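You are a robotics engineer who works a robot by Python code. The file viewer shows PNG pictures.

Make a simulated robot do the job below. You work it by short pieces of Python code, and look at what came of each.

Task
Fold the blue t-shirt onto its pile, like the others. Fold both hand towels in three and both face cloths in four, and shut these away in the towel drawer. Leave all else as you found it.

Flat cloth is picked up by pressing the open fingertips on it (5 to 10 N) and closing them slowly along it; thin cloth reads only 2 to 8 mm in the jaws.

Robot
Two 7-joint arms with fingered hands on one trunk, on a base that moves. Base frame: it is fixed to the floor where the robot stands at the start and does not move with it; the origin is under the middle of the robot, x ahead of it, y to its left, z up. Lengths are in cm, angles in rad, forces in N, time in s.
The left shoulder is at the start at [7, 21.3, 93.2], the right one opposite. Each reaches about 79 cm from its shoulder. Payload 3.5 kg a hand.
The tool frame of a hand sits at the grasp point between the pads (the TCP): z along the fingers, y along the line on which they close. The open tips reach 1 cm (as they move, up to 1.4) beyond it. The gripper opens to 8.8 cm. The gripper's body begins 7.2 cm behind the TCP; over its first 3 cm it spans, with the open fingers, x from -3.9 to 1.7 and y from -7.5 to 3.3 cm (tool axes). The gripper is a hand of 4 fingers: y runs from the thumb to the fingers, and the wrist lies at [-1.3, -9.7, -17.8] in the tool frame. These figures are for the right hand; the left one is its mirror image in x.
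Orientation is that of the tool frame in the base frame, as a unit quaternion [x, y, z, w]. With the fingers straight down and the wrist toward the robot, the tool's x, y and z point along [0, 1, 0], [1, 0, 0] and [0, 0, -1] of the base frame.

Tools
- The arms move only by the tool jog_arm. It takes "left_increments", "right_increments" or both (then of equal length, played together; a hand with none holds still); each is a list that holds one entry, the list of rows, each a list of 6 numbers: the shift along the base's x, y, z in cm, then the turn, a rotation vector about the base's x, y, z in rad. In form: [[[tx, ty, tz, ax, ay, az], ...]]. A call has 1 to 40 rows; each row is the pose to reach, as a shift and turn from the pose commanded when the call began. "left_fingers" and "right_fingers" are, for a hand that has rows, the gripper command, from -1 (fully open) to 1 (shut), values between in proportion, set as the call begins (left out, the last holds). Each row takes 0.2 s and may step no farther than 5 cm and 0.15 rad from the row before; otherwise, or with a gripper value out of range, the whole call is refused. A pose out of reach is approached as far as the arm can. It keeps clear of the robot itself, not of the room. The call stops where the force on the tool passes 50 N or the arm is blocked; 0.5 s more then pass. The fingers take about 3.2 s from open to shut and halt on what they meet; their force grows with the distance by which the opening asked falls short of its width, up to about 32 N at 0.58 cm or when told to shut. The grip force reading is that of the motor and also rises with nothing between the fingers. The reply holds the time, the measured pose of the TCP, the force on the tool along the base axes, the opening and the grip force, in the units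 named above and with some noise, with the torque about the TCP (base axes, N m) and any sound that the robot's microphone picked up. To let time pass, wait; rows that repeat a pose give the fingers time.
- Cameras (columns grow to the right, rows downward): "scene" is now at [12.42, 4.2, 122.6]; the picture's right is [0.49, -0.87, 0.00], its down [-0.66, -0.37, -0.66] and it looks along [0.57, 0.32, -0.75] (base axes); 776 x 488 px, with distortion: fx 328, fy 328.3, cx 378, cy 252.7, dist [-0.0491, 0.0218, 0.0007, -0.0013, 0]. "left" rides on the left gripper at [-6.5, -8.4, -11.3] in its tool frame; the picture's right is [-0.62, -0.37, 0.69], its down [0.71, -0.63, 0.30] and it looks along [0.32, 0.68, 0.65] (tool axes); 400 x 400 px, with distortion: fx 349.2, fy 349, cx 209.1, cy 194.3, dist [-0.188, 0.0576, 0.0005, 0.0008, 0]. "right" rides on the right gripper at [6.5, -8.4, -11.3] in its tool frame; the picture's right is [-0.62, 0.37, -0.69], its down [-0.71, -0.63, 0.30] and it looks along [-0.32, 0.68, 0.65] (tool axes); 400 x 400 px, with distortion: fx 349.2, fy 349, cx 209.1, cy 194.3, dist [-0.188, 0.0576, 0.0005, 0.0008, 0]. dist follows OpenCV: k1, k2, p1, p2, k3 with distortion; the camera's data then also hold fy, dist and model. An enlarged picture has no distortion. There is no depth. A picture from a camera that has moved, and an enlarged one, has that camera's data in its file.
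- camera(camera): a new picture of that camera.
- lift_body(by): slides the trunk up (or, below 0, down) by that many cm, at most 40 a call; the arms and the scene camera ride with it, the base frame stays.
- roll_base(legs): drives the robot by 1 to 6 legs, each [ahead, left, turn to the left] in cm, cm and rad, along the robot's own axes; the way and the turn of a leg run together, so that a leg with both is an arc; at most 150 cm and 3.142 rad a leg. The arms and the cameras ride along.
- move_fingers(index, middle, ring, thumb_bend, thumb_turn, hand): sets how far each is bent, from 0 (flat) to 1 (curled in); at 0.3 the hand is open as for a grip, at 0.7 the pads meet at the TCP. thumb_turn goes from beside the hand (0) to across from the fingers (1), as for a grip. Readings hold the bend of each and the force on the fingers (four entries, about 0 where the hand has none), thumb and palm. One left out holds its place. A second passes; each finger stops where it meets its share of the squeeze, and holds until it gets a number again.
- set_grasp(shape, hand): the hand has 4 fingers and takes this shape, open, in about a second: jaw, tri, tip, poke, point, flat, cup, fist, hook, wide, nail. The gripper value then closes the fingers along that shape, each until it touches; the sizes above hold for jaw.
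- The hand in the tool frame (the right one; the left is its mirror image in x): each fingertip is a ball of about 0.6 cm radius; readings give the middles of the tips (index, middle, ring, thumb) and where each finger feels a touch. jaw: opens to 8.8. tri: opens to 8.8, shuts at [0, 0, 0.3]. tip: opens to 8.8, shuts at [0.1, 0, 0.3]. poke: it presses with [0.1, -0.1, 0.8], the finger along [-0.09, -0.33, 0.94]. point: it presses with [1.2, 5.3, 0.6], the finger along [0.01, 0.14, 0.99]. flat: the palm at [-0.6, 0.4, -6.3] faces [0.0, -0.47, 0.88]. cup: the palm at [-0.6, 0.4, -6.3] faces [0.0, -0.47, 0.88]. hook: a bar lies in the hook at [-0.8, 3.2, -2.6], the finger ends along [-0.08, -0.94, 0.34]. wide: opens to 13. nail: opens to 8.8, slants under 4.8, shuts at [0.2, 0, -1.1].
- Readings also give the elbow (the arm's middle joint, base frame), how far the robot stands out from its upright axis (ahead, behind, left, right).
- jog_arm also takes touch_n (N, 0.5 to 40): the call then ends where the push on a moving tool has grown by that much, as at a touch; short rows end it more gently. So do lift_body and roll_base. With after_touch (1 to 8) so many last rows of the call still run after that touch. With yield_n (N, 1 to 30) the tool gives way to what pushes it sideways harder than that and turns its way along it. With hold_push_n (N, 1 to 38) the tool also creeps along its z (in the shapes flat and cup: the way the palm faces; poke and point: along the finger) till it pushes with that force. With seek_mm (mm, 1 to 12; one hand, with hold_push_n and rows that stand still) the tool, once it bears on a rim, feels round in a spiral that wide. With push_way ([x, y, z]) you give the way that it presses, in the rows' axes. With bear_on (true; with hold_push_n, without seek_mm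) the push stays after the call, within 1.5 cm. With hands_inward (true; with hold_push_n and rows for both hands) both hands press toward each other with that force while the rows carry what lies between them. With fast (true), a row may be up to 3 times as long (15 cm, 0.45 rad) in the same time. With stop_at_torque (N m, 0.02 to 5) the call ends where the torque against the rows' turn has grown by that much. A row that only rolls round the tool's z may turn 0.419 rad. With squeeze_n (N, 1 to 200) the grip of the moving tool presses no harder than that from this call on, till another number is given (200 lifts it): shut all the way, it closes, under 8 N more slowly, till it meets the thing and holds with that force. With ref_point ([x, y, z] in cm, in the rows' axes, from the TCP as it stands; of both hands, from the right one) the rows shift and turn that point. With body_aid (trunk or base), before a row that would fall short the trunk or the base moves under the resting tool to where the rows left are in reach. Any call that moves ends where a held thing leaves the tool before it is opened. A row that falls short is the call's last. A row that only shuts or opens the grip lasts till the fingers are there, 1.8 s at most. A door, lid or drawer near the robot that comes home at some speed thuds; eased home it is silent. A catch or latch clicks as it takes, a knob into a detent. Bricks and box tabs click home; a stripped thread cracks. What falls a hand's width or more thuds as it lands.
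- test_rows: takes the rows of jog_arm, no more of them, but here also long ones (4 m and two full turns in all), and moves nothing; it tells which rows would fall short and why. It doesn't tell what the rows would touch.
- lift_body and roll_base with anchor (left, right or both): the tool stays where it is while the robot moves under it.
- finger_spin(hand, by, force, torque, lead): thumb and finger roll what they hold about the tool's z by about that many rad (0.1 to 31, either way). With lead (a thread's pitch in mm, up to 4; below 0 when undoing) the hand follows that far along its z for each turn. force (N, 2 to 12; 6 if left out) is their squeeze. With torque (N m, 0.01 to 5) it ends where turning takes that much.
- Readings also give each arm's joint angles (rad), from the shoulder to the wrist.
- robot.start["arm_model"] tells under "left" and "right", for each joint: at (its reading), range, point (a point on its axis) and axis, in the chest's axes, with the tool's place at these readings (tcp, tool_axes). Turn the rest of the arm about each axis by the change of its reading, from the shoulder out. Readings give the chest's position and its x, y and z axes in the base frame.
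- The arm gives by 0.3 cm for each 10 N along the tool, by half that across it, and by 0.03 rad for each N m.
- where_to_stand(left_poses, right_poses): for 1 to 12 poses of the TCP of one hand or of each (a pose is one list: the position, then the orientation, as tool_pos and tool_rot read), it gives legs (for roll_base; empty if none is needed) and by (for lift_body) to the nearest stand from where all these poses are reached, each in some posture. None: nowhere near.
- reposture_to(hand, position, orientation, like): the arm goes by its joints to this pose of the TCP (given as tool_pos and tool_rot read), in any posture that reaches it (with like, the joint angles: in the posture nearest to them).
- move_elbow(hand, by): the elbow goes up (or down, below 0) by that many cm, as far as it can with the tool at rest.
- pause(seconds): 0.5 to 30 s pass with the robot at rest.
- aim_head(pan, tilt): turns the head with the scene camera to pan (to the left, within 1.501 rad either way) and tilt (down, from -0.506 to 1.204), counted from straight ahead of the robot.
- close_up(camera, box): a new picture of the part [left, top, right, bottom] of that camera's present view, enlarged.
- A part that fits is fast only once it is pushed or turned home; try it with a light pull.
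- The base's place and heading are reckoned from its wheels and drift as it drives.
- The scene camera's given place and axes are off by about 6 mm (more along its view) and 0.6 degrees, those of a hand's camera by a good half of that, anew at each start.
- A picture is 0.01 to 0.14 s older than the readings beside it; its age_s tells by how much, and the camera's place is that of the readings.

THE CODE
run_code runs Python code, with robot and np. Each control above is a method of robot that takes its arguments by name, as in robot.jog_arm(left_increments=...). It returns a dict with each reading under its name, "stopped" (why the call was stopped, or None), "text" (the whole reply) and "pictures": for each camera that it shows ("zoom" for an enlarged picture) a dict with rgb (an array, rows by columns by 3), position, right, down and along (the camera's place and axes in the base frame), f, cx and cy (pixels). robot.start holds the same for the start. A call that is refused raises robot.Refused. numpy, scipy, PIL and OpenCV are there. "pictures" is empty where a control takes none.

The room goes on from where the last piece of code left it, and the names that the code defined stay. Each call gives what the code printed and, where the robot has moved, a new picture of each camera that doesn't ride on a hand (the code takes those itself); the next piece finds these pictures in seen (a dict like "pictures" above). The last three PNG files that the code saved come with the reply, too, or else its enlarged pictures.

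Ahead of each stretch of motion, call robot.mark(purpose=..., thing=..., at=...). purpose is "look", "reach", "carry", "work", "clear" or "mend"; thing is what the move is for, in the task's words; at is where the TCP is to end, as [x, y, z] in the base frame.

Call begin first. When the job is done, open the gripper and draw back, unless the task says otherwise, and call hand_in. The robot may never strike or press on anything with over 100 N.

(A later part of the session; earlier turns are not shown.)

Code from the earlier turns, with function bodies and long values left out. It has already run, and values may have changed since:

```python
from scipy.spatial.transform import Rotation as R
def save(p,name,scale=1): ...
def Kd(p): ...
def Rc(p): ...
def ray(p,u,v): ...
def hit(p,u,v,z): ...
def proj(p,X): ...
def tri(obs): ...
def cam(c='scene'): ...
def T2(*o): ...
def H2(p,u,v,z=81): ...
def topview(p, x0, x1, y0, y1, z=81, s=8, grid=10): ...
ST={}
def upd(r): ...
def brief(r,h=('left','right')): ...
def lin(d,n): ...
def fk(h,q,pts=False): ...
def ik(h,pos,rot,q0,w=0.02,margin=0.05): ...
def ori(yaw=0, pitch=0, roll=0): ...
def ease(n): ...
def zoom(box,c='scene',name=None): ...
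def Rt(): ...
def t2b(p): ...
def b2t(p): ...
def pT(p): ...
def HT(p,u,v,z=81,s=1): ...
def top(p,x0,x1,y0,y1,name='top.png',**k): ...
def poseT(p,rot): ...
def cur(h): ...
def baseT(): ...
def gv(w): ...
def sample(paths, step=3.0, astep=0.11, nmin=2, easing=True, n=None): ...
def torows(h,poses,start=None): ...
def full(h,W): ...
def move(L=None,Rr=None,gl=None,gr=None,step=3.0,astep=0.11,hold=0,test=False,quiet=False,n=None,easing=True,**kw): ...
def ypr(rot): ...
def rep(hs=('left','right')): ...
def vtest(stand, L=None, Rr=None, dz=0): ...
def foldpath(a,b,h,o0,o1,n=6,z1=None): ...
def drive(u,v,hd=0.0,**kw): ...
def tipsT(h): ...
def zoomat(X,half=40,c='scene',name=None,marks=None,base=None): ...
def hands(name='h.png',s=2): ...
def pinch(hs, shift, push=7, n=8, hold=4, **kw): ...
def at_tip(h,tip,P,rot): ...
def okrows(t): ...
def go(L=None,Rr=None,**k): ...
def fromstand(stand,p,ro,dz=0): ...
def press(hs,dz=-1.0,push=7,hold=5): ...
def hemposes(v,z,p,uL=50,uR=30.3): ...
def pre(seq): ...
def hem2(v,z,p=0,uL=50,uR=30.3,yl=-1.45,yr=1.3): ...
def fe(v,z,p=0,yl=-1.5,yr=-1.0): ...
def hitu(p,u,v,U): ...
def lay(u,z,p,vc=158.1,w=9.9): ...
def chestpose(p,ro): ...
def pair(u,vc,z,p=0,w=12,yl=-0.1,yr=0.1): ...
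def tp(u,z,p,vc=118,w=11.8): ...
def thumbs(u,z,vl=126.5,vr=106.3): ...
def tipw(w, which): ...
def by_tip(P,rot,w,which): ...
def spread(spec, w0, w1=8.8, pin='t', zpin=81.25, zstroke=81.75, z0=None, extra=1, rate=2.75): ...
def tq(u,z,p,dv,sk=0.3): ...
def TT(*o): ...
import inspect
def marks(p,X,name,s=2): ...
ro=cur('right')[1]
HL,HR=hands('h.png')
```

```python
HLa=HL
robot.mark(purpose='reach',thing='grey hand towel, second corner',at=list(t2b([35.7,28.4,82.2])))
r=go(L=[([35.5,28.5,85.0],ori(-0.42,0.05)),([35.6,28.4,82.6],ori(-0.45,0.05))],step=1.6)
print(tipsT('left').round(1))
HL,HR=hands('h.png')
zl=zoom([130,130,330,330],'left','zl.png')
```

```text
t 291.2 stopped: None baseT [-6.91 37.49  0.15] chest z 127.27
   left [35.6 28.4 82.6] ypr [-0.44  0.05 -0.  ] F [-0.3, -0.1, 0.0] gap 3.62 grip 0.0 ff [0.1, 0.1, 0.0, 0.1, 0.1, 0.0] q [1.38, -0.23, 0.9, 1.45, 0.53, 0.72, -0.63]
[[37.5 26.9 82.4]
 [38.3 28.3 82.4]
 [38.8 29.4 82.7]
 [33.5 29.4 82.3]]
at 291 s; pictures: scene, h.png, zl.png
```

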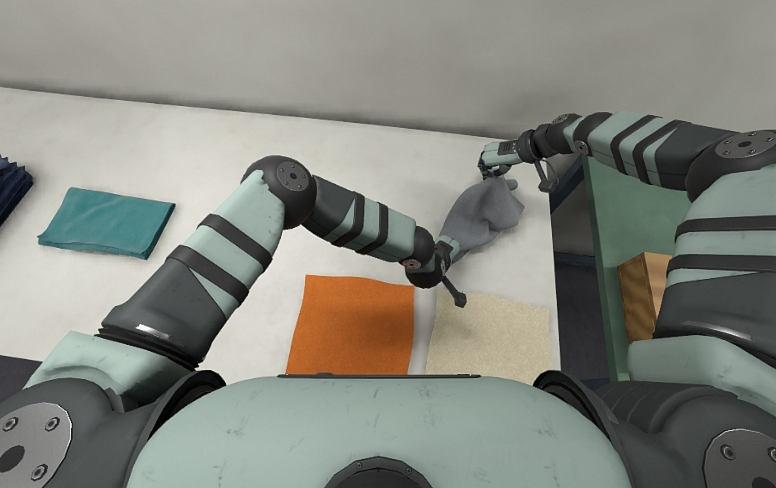

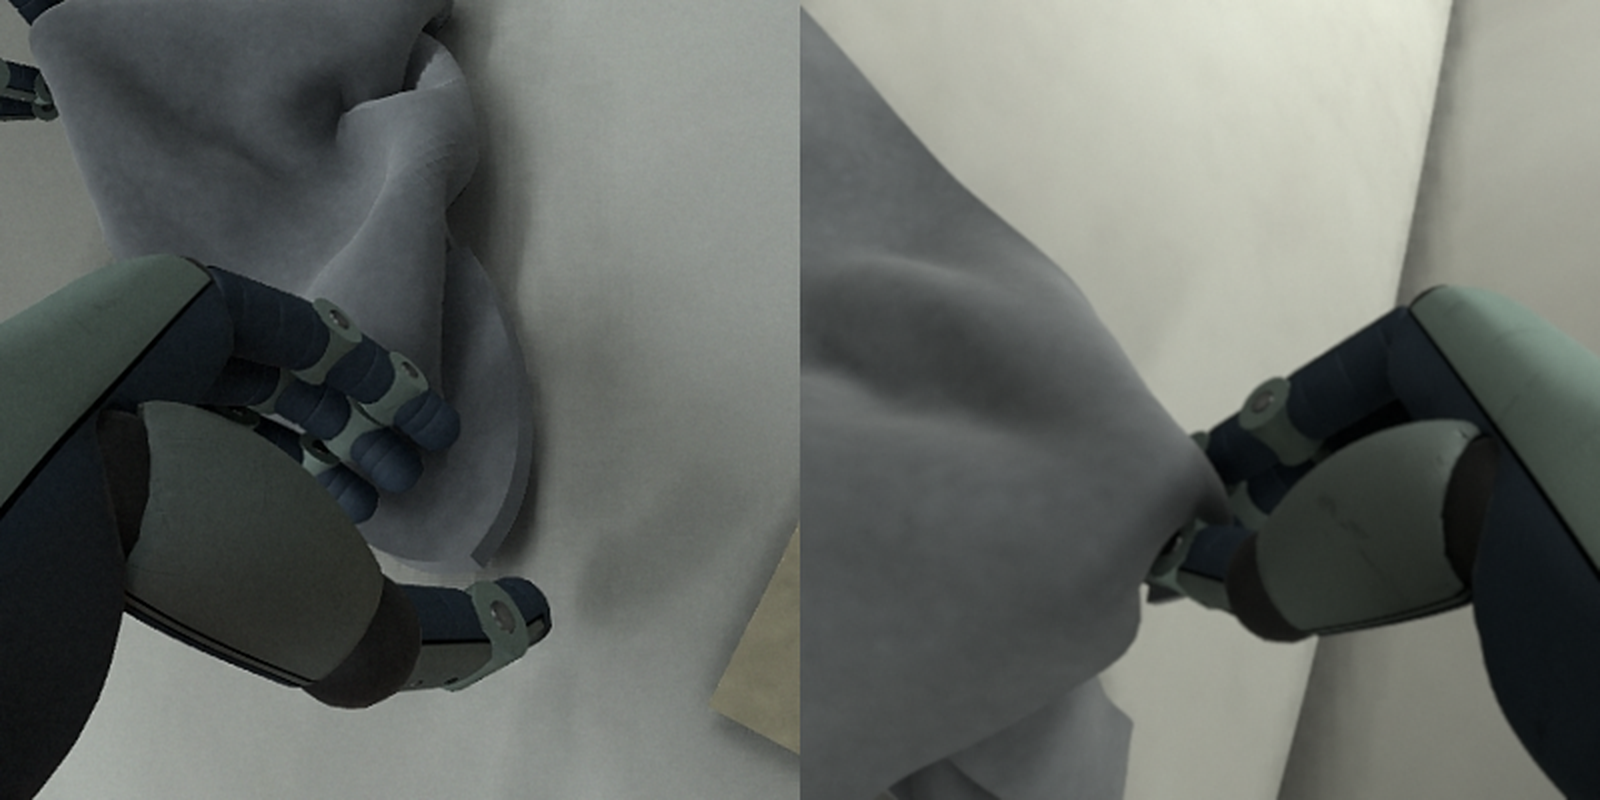

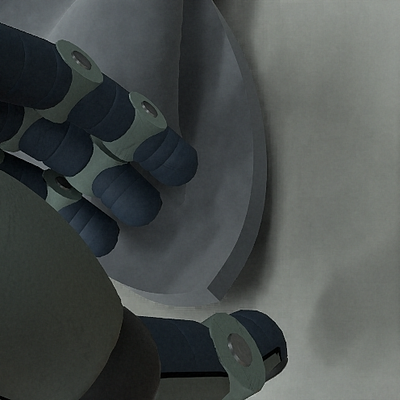

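```python
print(TT((HL,481,567),(HLa,578,547)))
press(['left'],dz=-1.3,push=6,hold=4)
pinch(['left'],{'left':(0.7,-0.35)},push=6,n=7,hold=4,squeeze_n=18)
print(ST['left_fingertips'])
HL,HR=hands('h.png')
```

```text
(array([34.7, 29. , 82. ]), array([0.08, 0.08]))
t 292.6 stopped: None baseT [-6.91 37.49  0.15] chest z 127.25
   left [35.7 28.4 81.3] ypr [-0.44  0.06 -0.  ] F [0.1, 0.6, 8.3] gap 3.5 grip 0.0 ff [0.1, 0.1, 0.0, 0.0, 2.6, 0.0] q [1.35, -0.25, 0.86, 1.4, 0.48, 0.72, -0.65]
  >> left_mean force: [-0.34, 0.9, 9.75]
  >> left_touch: [-, -, -, [-0.32, -2.76, 0.99]]
  >> right_mean force: [0.15, 0.2, -0.04]
t 295.1 stopped: None baseT [-6.92 37.49  0.15] chest z 127.26
   left [36.3 28.  81.4] ypr [-0.44  0.06 -0.  ] F [-0.5, 0.1, 5.5] gap 0.0 grip 17.7 ff [0.0, 0.0, 0.0, 0.1, 0.0, 0.0] q [1.35, -0.26, 0.87, 1.37, 0.49, 0.69, -0.66]
  >> left_mean force: [0.13, 0.01, 6.15]
  >> right_mean force: [0.02, 0.16, -0.15]
[[-0.5, 0.56, 0.38], [0.98, 0.32, 0.37], [2.27, 0.04, 0.1], [0.12, -0.55, 0.42]]
at 295 s; pictures: scene, h.png
```

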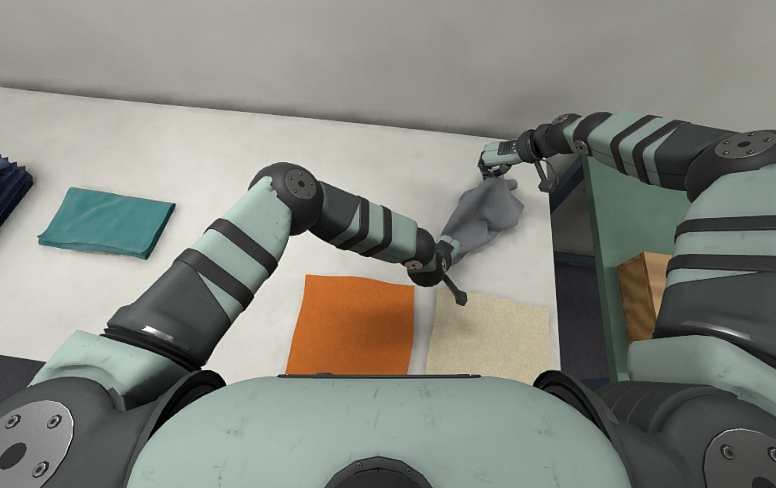

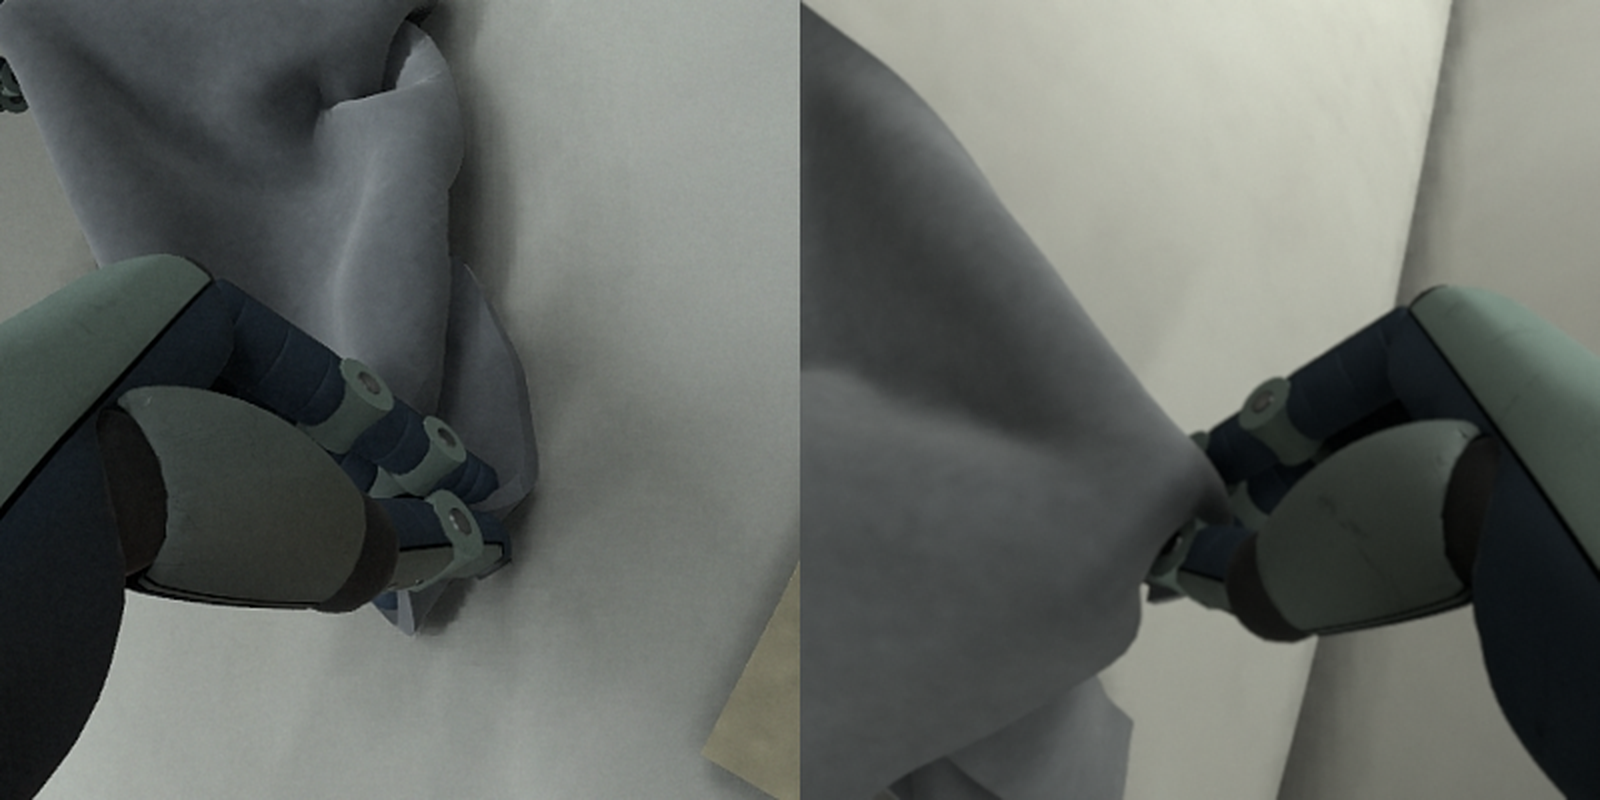

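```python
def lo(yaw,lean): return R.from_euler('y',-lean).as_matrix()@ori(yaw)
def pr(u,v,z,ang,w,lean,yl=None,yr=None,dz=0):
    d=np.array([np.cos(ang),np.sin(ang),0])*w/2; c=np.array([u,v,z],float)
    return (c-d-[0,0,dz/2],lo(yl,lean)),(c+d+[0,0,dz/2],lo(yr,lean))
seq=[pr(47,25,94,-0.36,22.5,0.05,-0.48,1.35,dz=5),
     pr(48,27,106,-0.7,23.5,0.2,-0.75,1.05),
     pr(49,32,119,-1.1,24,0.4,-1.05,0.7),
     pr(49,40,131,-1.42,24,0.55,-1.25,0.45)]
L,Rr=pre(seq)
t=move(L,Rr,test=True,step=2.6)
```

```text
27 rows: ['every row is in reach']
at 295 s; pictures: scene
```

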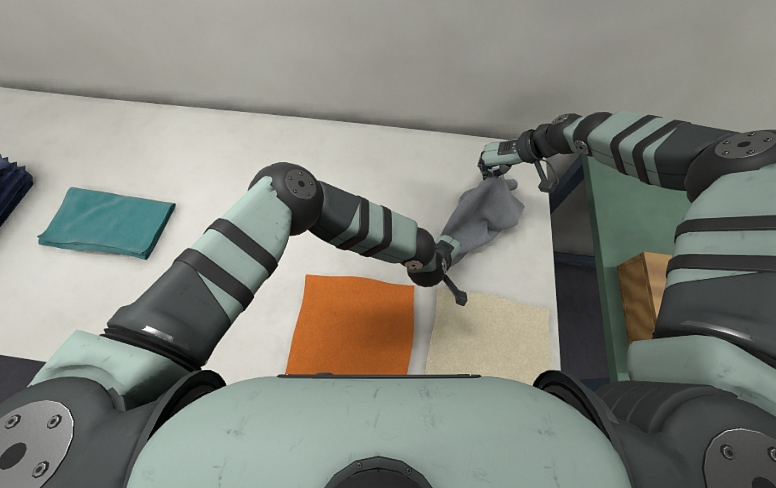

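```python
robot.mark(purpose='work',thing='grey hand towel, lift to hang',at=list(t2b(L[-1][0])))
r=move(L,Rr,step=2.6)
print(ST['left_fingertips'],ST['right_fingertips'])
HL,HR=hands('h.png')
```

```text
t 301.8 stopped: None baseT [-6.91 37.49  0.15] chest z 127.25
   left [ 47.1  51.9 130.8] ypr [-1.29  0.16  0.53] F [-0.1, -0.7, -0.6] gap 0.0 grip 17.5 ff [0.0, 0.0, 0.1, 0.0, 0.0, 0.0] q [2.37, 0.65, 1.2, 1.69, 0.62, -0.38, -1.73]
   right [ 50.8  28.2 131. ] ypr [ 0.51  0.48 -0.26] F [0.1, 0.1, -0.9] gap 0.0 grip 18.0 ff [0.0, 0.1, 0.0, 0.1, 0.0, 0.0] q [2.64, 0.78, 0.98, 2.06, 0.88, 0.3, -0.71]
[[-0.55, 0.65, 0.45], [0.98, 0.32, 0.37], [2.27, 0.04, 0.1], [-0.05, -0.58, 0.39]] [[0.64, 0.18, 0.42], [-0.85, 0.16, 0.54], [-2.32, -0.01, 0.12], [-0.04, -0.8, 0.3]]
at 303 s; pictures: scene, h.png
```

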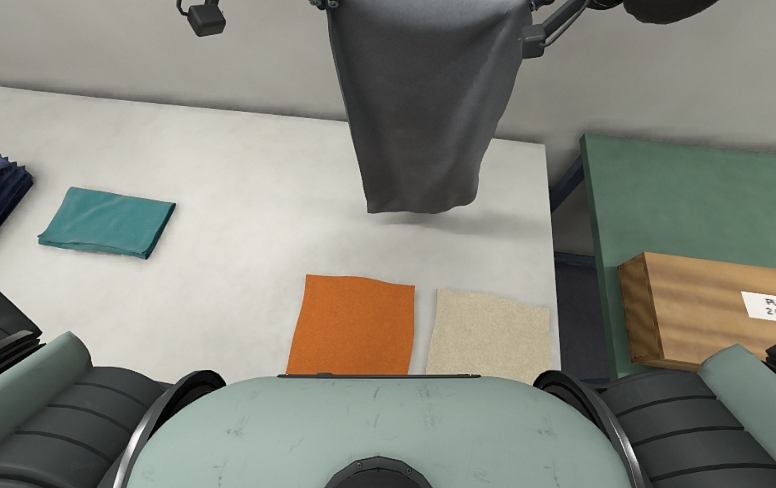

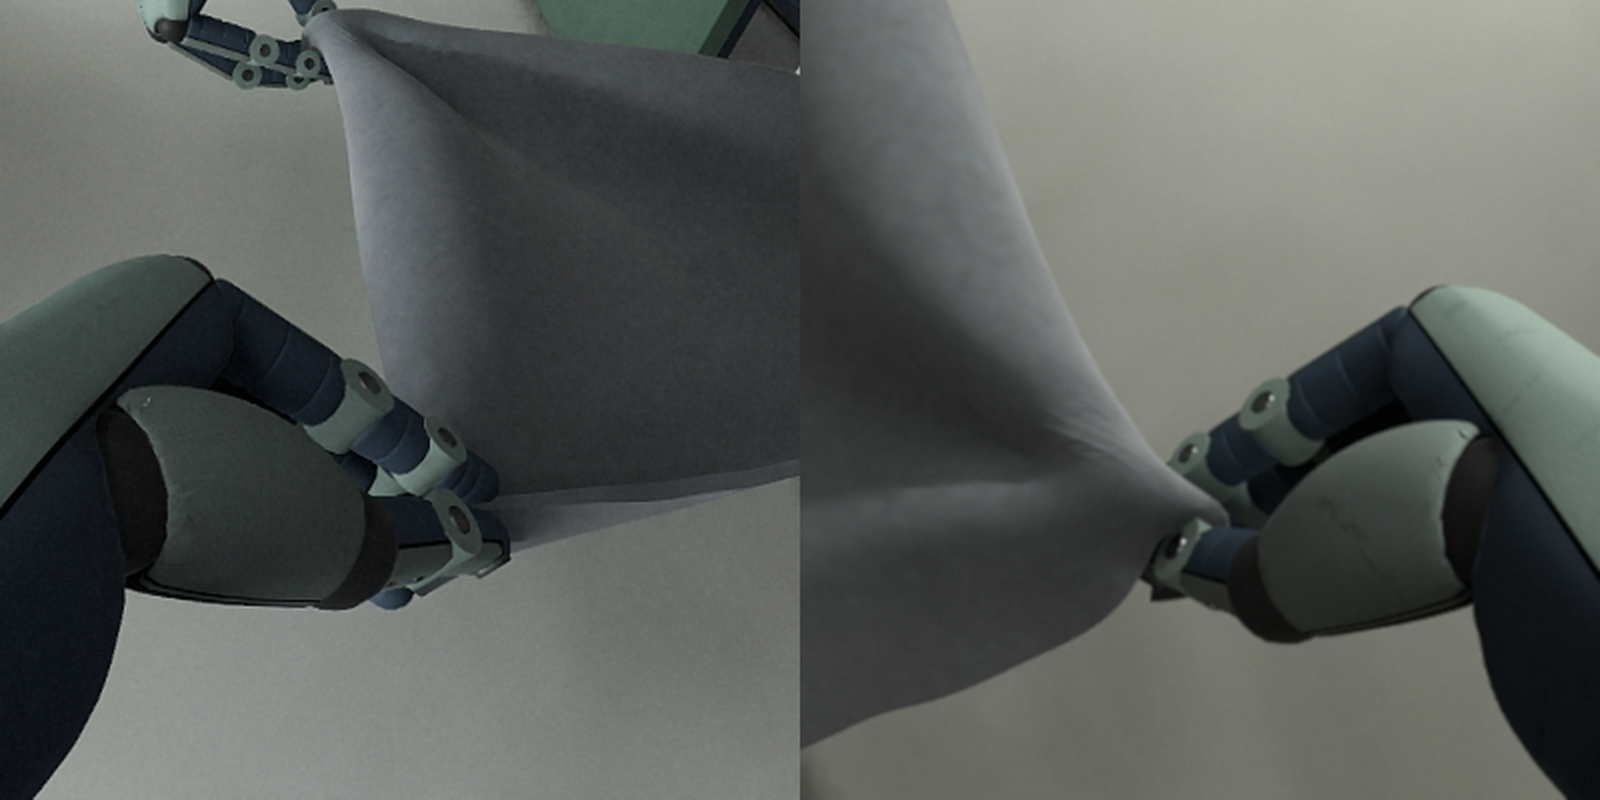

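```python
robot.mark(purpose='carry',thing='grey hand towel',at=list(t2b([43,87,131])))
r=drive(-12,81,0.0)
S=cam('scene'); save(S,'s.png',1.5)
z=zoom([300,110,520,260],'scene','z.png')
```

```text
t 306.7 stopped: None baseT [-11.96  81.83   0.  ] chest z 127.26
   left [ 43.2  88.3 130.8] ypr [-1.44  0.16  0.53] F [0.0, -0.4, -0.6] gap 0.0 grip 18.1 ff [0.0, 0.0, 0.0, 0.1, 0.0, 0.0] q [2.37, 0.65, 1.2, 1.69, 0.62, -0.38, -1.73]
   right [ 43.4  64.3 131. ] ypr [ 0.36  0.48 -0.26] F [0.2, 0.9, -0.3] gap 0.0 grip 18.3 ff [0.1, 0.0, 0.0, 0.1, 0.0, 0.0] q [2.64, 0.77, 0.98, 2.06, 0.88, 0.3, -0.71]
at 308 s; pictures: scene, s.png, z.png
```

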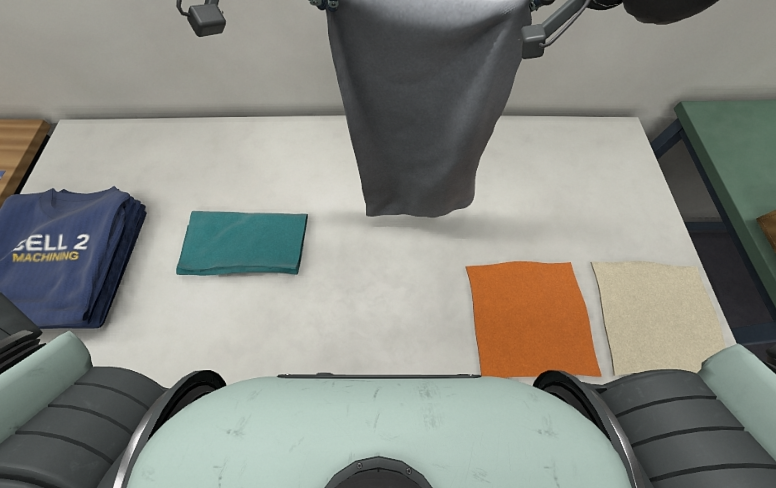

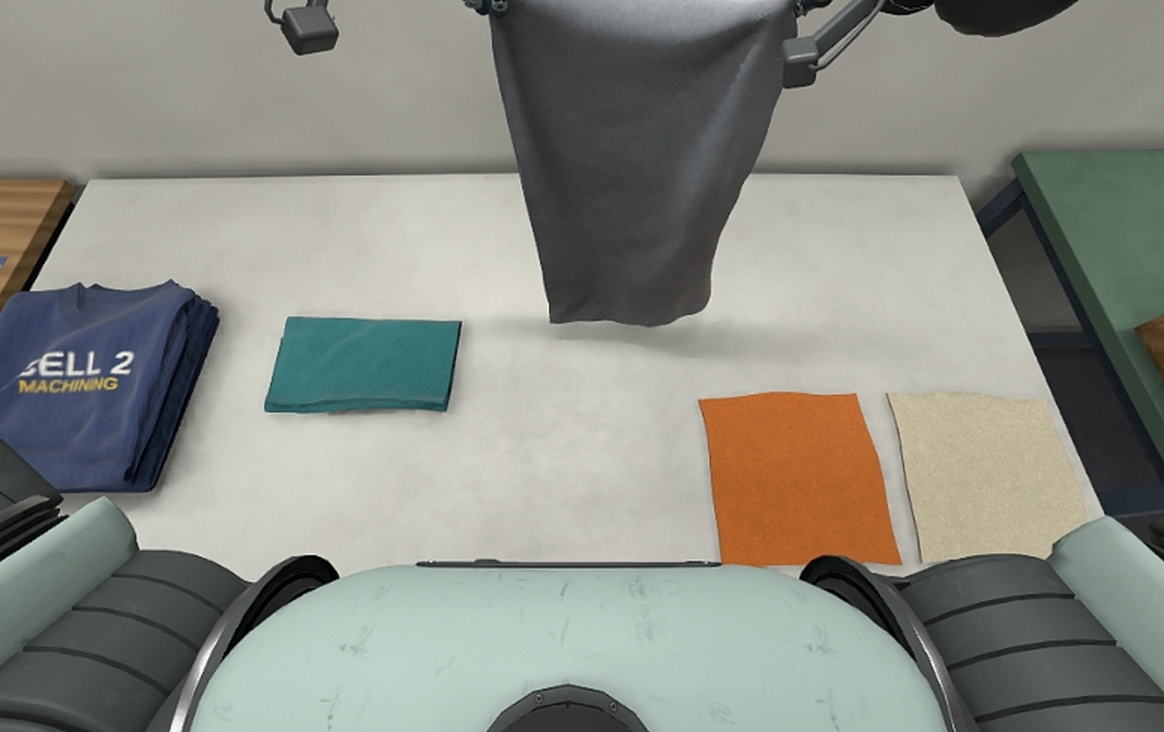

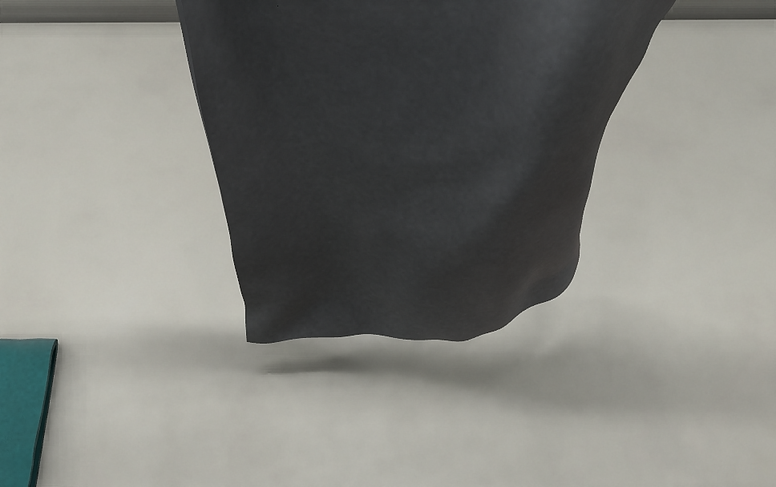

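```python
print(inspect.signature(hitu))
for px in [(247,342),(370,335),(460,341),(575,280)]:
    print(px,[HT(z,*px,z=zz).tolist() for zz in (80,81.5,83)])
print('shadow',HT(z,262,372,80),HT(z,400,360,80),HT(z,500,362,80))
def gp(u,zz,lean,vc=81,w=24,yl=-1.45,yr=0.25): return ([u,vc+w/2,zz],lo(yl,lean)),([u,vc-w/2,zz],lo(yr,lean))
seq=[gp(51,131,0.62,79),gp(57,128.5,0.7,80.5),gp(59,124,0.7),gp(54,119.5,0.6),gp(44,110.5,0.45),gp(33,100,0.25),gp(26,93,0.12)]
L,Rr=pre(seq)
t=move(L,Rr,test=True,step=2.6)
```

```text
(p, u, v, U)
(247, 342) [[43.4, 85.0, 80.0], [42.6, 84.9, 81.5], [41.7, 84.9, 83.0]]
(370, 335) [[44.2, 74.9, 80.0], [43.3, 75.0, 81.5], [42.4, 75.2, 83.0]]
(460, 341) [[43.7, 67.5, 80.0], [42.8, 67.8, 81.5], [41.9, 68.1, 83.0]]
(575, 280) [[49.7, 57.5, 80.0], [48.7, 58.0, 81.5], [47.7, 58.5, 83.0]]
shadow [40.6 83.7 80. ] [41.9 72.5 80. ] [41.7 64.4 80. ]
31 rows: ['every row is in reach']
at 312 s; pictures: scene
```

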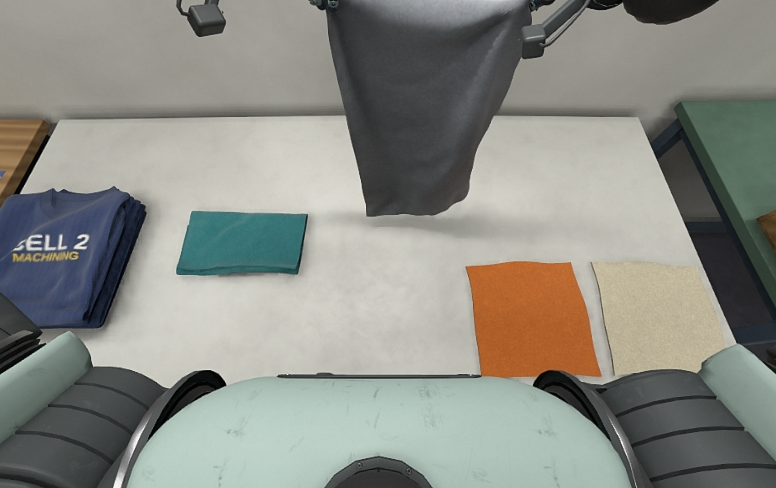

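```python
seq=[gp(51,131.5,0.62,80.5),gp(58,131,0.72,83),gp(57,127.5,0.7,83),gp(52,122.5,0.6,83),gp(44,115.5,0.5,83),gp(34,106,0.32,83),gp(27,99,0.2,83)]
L,Rr=pre(seq)
robot.mark(purpose='work',thing='grey hand towel, lay flat',at=list(t2b(L[-1][0])))
r=go(L,Rr,step=2.4)
S=cam('scene')
z=zoom([270,130,490,330],'scene','z.png')
HL,HR=hands('h.png')
```

```text
t 319.0 stopped: None baseT [-11.97  81.84   0.  ] chest z 127.28
   left [27.1 94.8 98.9] ypr [-1.46  0.03  0.2 ] F [-0.2, 0.1, -0.2] gap 0.0 grip 18.0 ff [0.1, 0.1, 0.0, 0.1, 0.0, 0.0] q [1.93, 0.99, 0.85, 2.24, 0.42, 0.04, -1.99]
   right [27.1 71.  99.1] ypr [ 0.26  0.19 -0.05] F [0.0, 0.0, -0.3] gap 0.0 grip 17.7 ff [0.1, 0.0, 0.0, 0.1, 0.0, 0.0] q [2.0, 0.18, 0.74, 2.5, 1.15, 1.05, 0.45]
at 319 s; pictures: scene, z.png, h.png
```

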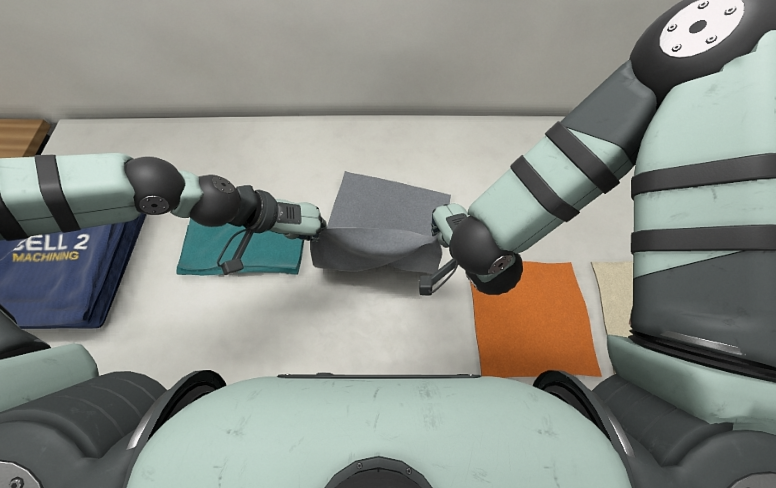

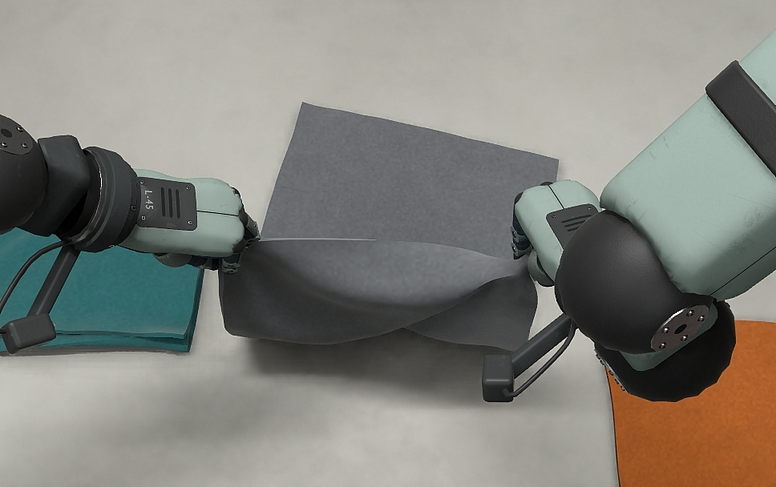

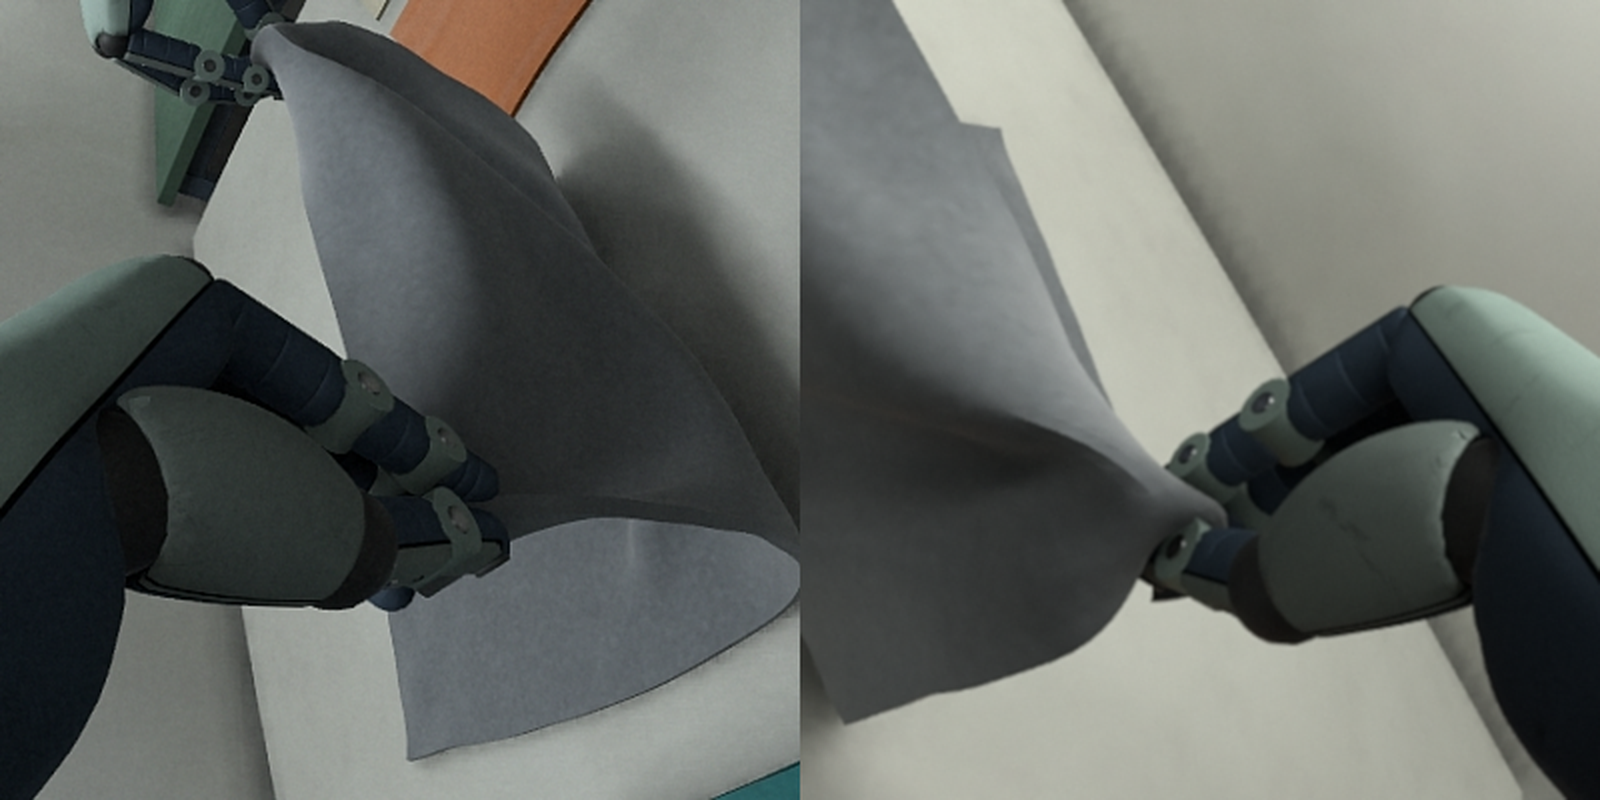

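```python
print([HT(z,*p,z=80.5).tolist() for p in [(303,103),(558,159),(262,237),(556,180)]])
print([HT(HL,*p,z=80.5,s=2).tolist() for p in [(409,759),(550,725),(700,665),(780,612),(388,612)]])
print([HT(HR,*p,z=80.5,s=2).tolist() for p in [(201,128),(160,123),(300,390)]])
print([HT(z,*p,z=83).tolist() for p in [(228,333),(320,345),(405,328),(480,347),(530,345)]])
im=top(S,10,70,55,110,s=12,z=80.5,grid=5)
```

```text
[[57.0, 91.4, 80.5], [49.6, 62.7, 80.5], [39.4, 94.9, 80.5], [46.8, 63.2, 80.5]]
[[57.2, 91.7, 80.5], [44.2, 94.7, 80.5], [34.5, 96.2, 80.5], [30.0, 96.2, 80.5], [54.8, 82.0, 80.5]]
[[56.1, 91.7, 80.5], [52.3, 92.3, 80.5], [50.4, 72.6, 80.5]]
[[27.5, 97.0, 83.0], [26.3, 88.1, 83.0], [28.2, 79.9, 83.0], [26.3, 72.6, 83.0], [26.5, 67.8, 83.0]]
at 319 s; pictures: top.png
```

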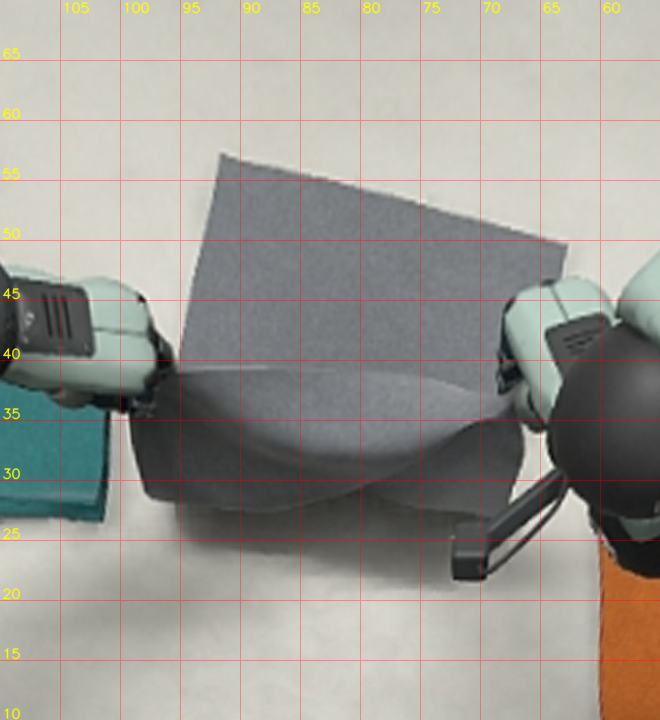

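```python
z1=zoom([395,190,475,280],'scene','z1.png')
z2=zoom([100,0,200,100],'left','z2.png')
z3=zoom([290,195,370,280],'scene','z3.png')
```

```text
at 319 s; pictures: z1.png, z2.png, z3.png
```

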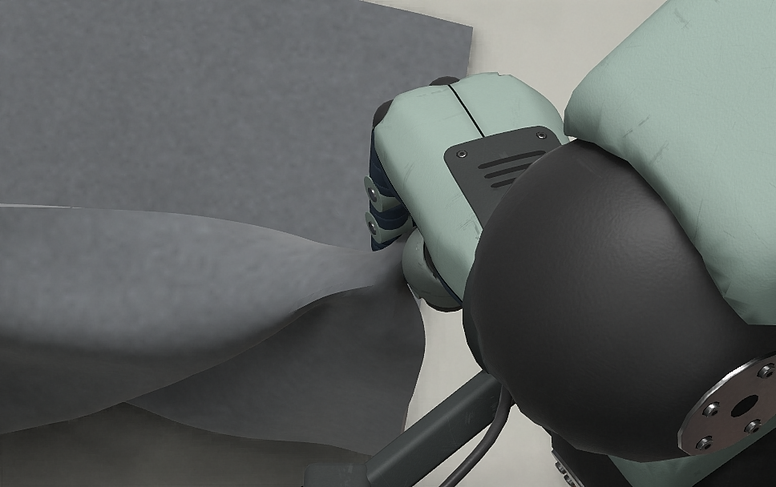

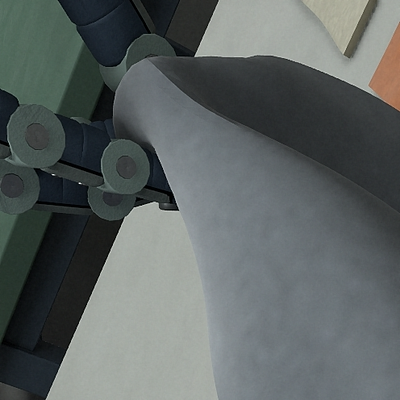

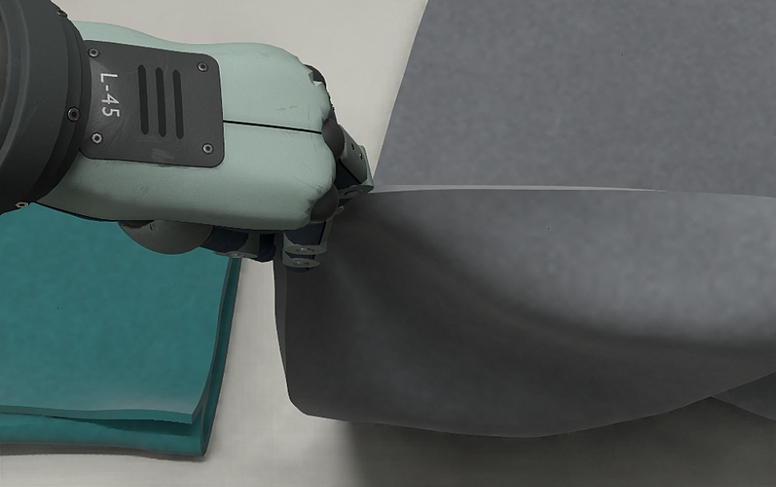

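```python
GM=np.array([53.35,77.1]); gth=-0.255
ga=np.array([np.cos(gth),np.sin(gth)]); gb=np.array([-ga[1],ga[0]])
def G(a,b,zz): return [*(GM+a*ga+b*gb),zz]
def gq(a,zz,lean=0.05,bl=12.8,br=-12.4,yl=-1.65,yr=0.5,da=0): return (G(a,bl,zz),lo(yl,lean)),(G(a+da,br,zz),lo(yr,lean))
seq=[gq(-31,96,0.12,12.3,-12.4,-1.55,0.5,da=1.5),gq(-30.5,92,0.08,da=0.5),gq(-27.5,88.5),gq(-24,86),gq(-22,85)]
L,Rr=pre(seq)
print(np.round([l[0] for l in L],1),np.round([l[0] for l in Rr],1))
t=move(L,Rr,test=True,step=1.6)
```

```text
[[26.5 96.8 96. ]
 [27.1 97.2 92. ]
 [30.  96.4 88.5]
 [33.4 95.5 86. ]
 [35.3 95.  85. ]] [[21.7 72.5 96. ]
 [21.2 72.7 92. ]
 [23.6 72.  88.5]
 [27.  71.2 86. ]
 [28.9 70.7 85. ]]
17 rows: ['right hand would fall short: row 2, 3, 4, 5, 6 (row 2: joint 4 at its end (1 is at the shoulder); short by 1.3 cm and 0.035 rad; another posture of the arm reaches the last pose; with body_aid the robot looks for a place from which the rows are in reach)']
at 319 s; pictures: scene
```

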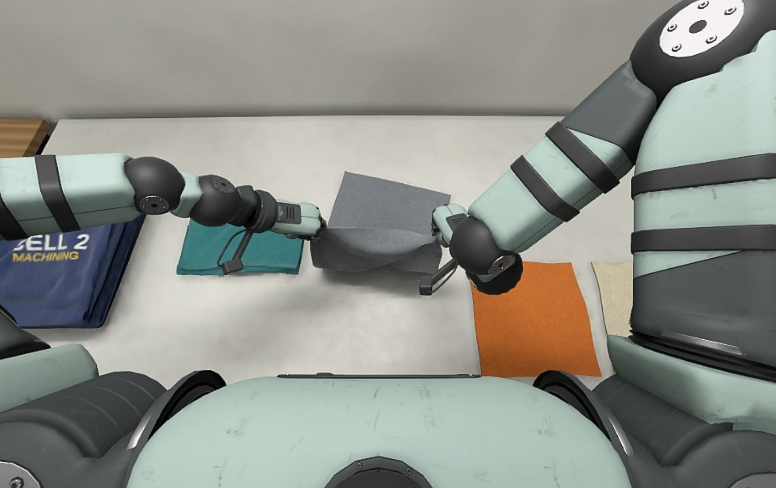

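```python
def gq(a,zz,lean=0.0,bl=12.8,br=-12.4,yl=-1.65,yr=0.5,da=0): return (G(a,bl,zz),lo(yl,lean)),(G(a+da,br,zz),lo(yr,lean))
seq=[gq(-31,96,0.0,12.3,-12.4,-1.55,0.7,da=2),gq(-30.5,92,-0.04,yr=0.75,da=0.5),gq(-27.5,88.5,yr=0.65),gq(-24,86,yr=0.55),gq(-22,85.2)]
L,Rr=pre(seq)
t=move(L,Rr,test=True,step=1.6)
if okrows(t):
    robot.mark(purpose='work',thing='grey hand towel, first fold',at=list(t2b(L[-1][0])))
    r=move(L,Rr,step=1.6)
    S=cam('scene')
    z=zoom([270,130,490,330],'scene','z.png')
    HL,HR=hands('h.png')
```

```text
17 rows: ['right hand would fall short: row 2, 3 (row 2: joint 4 at its end (1 is at the shoulder); short by 0.6 cm and 0.035 rad; another posture of the arm reaches the last pose; with body_aid the robot looks for a place from which the rows are in reach)']
at 319 s; pictures: scene
```

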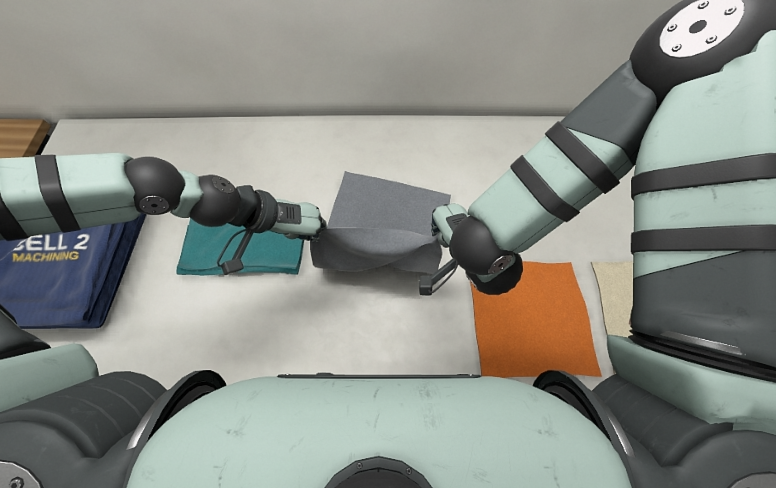

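```python
seq=[gq(-30.5,96.5,0.05,11.5,-12.4,-1.52,0.62,da=4.8),gq(-31,93.5,-0.04,12.5,yl=-1.6,yr=0.8,da=1.5),gq(-30,91,-0.04,yr=0.8,da=0.3),gq(-27.5,88.5,yr=0.65),gq(-24,86,yr=0.55),gq(-22,85.2)]
L,Rr=pre(seq)
t=move(L,Rr,test=True,step=1.6)
if okrows(t):
    robot.mark(purpose='work',thing='grey hand towel, first fold',at=list(t2b(L[-1][0])))
    r=move(L,Rr,step=1.6)
    S=cam('scene')
    z=zoom([270,130,490,330],'scene','z.png')
    HL,HR=hands('h.png')
```

```text
18 rows: ['every row is in reach']
t 323.3 stopped: None baseT [-11.97  81.84   0.  ] chest z 127.26
   left [35.2 94.8 85.2] ypr [-1.65  0.    0.  ] F [-0.5, -2.5, 0.0] gap 0.0 grip 17.6 ff [0.1, 0.1, 0.0, 0.1, 0.0, 0.0] q [1.54, 0.55, 0.81, 1.4, 0.28, -0.5, -2.17]
   right [28.8 70.6 85.1] ypr [0.5  0.01 0.  ] F [0.6, 2.7, 0.0] gap 0.0 grip 17.7 ff [0.0, 0.0, 0.0, 0.1, 0.0, 0.0] q [1.46, 0.71, 0.83, 2.05, 0.17, 0.77, -1.24]
at 323 s; pictures: scene, z.png, h.png
```

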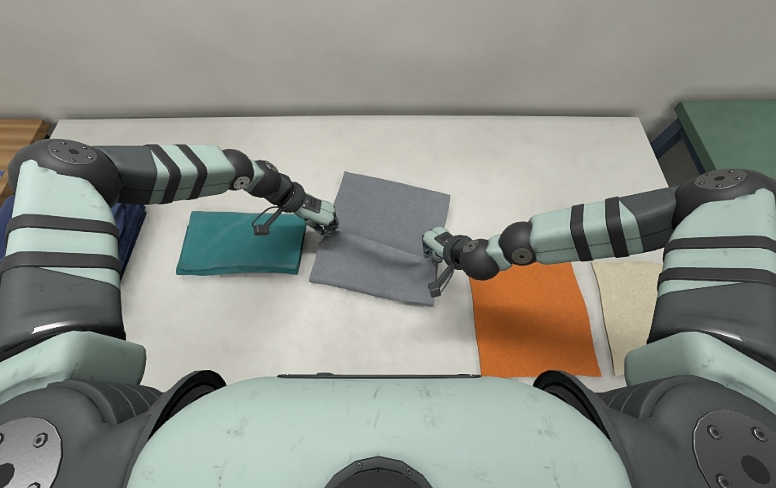

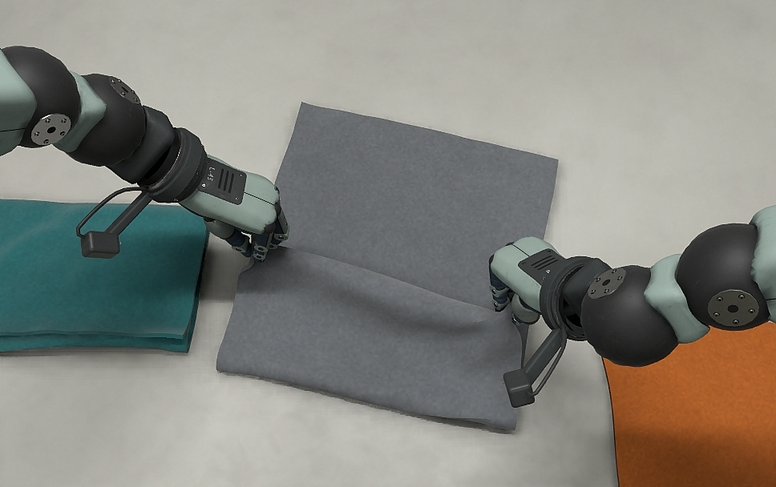

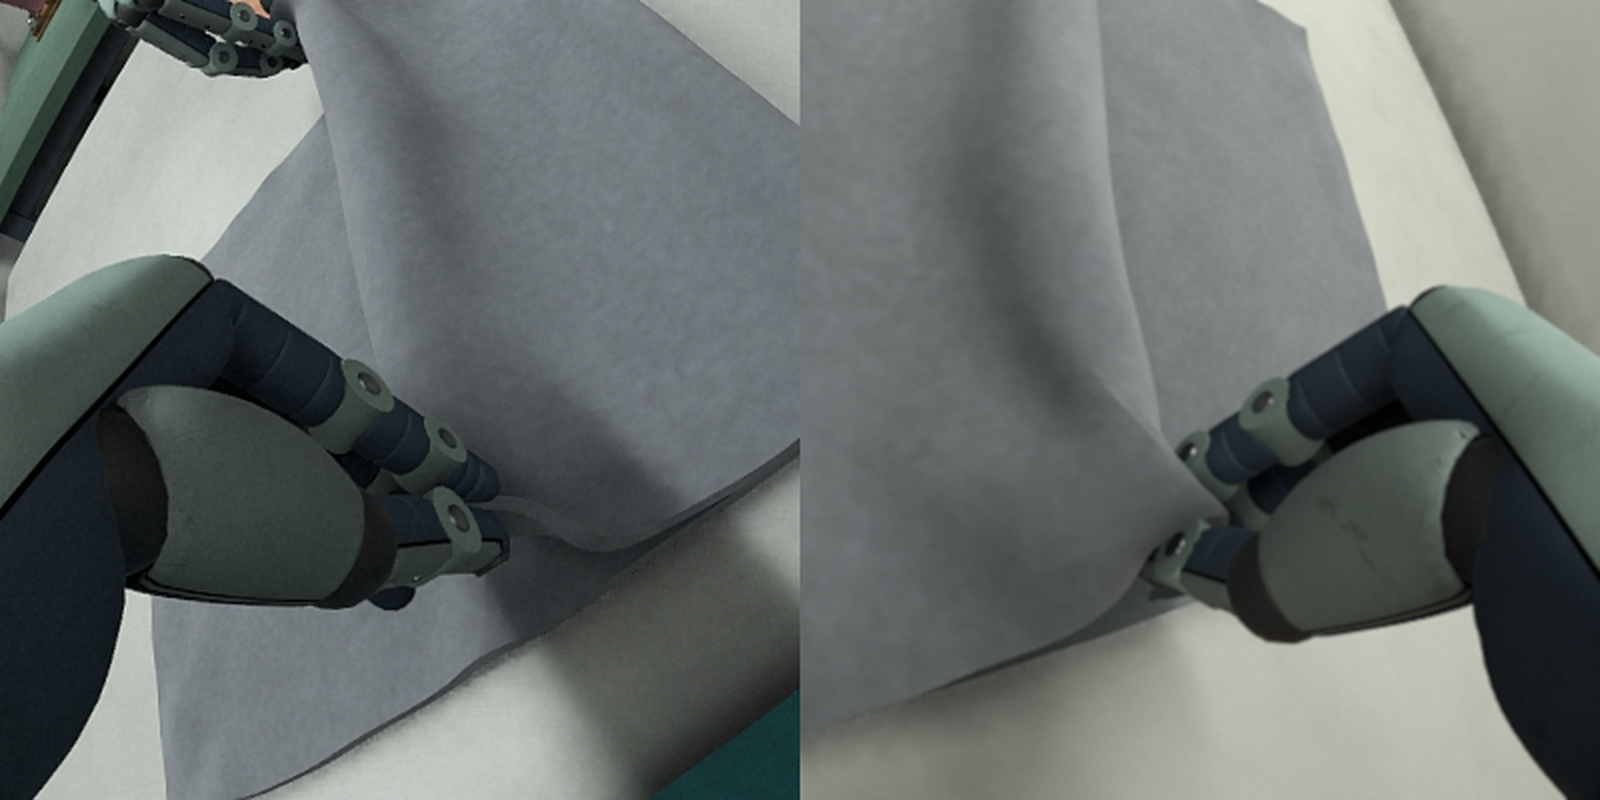

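```python
def toG(P): d=np.array(P[:2])-GM; return [round(float(d@ga),1),round(float(d@gb),1),float(P[2])]
for p_,zz in [((217,370),81),((300,390),81),((420,416),81),((515,431),81),((303,103),80.5),((558,159),80.5),((290,247),84.5),((400,279),84.5),((480,305),84.5)]:
    print(p_,toG(HT(z,*p_,z=zz)))
print(toG(cur('left')[0]),toG(cur('right')[0]))
z1=zoom([395,220,475,310],'scene','z1.png')
z3=zoom([290,205,370,290],'scene','z3.png')
```

```text
(217, 370) [-33.3, 13.0, 81.0]
(300, 390) [-33.1, 4.6, 81.0]
(420, 416) [-32.6, -7.3, 81.0]
(515, 431) [-31.7, -16.3, 81.0]
(303, 103) [-0.1, 14.8, 80.5]
(558, 159) [0.0, -14.9, 80.5]
(290, 247) [-20.2, 9.4, 84.5]
(400, 279) [-20.7, -2.1, 84.5]
(480, 305) [-21.4, -10.2, 84.5]
[-22.0, 12.6, 85.24] [-22.2, -12.4, 85.13]
at 323 s; pictures: z1.png, z3.png
```

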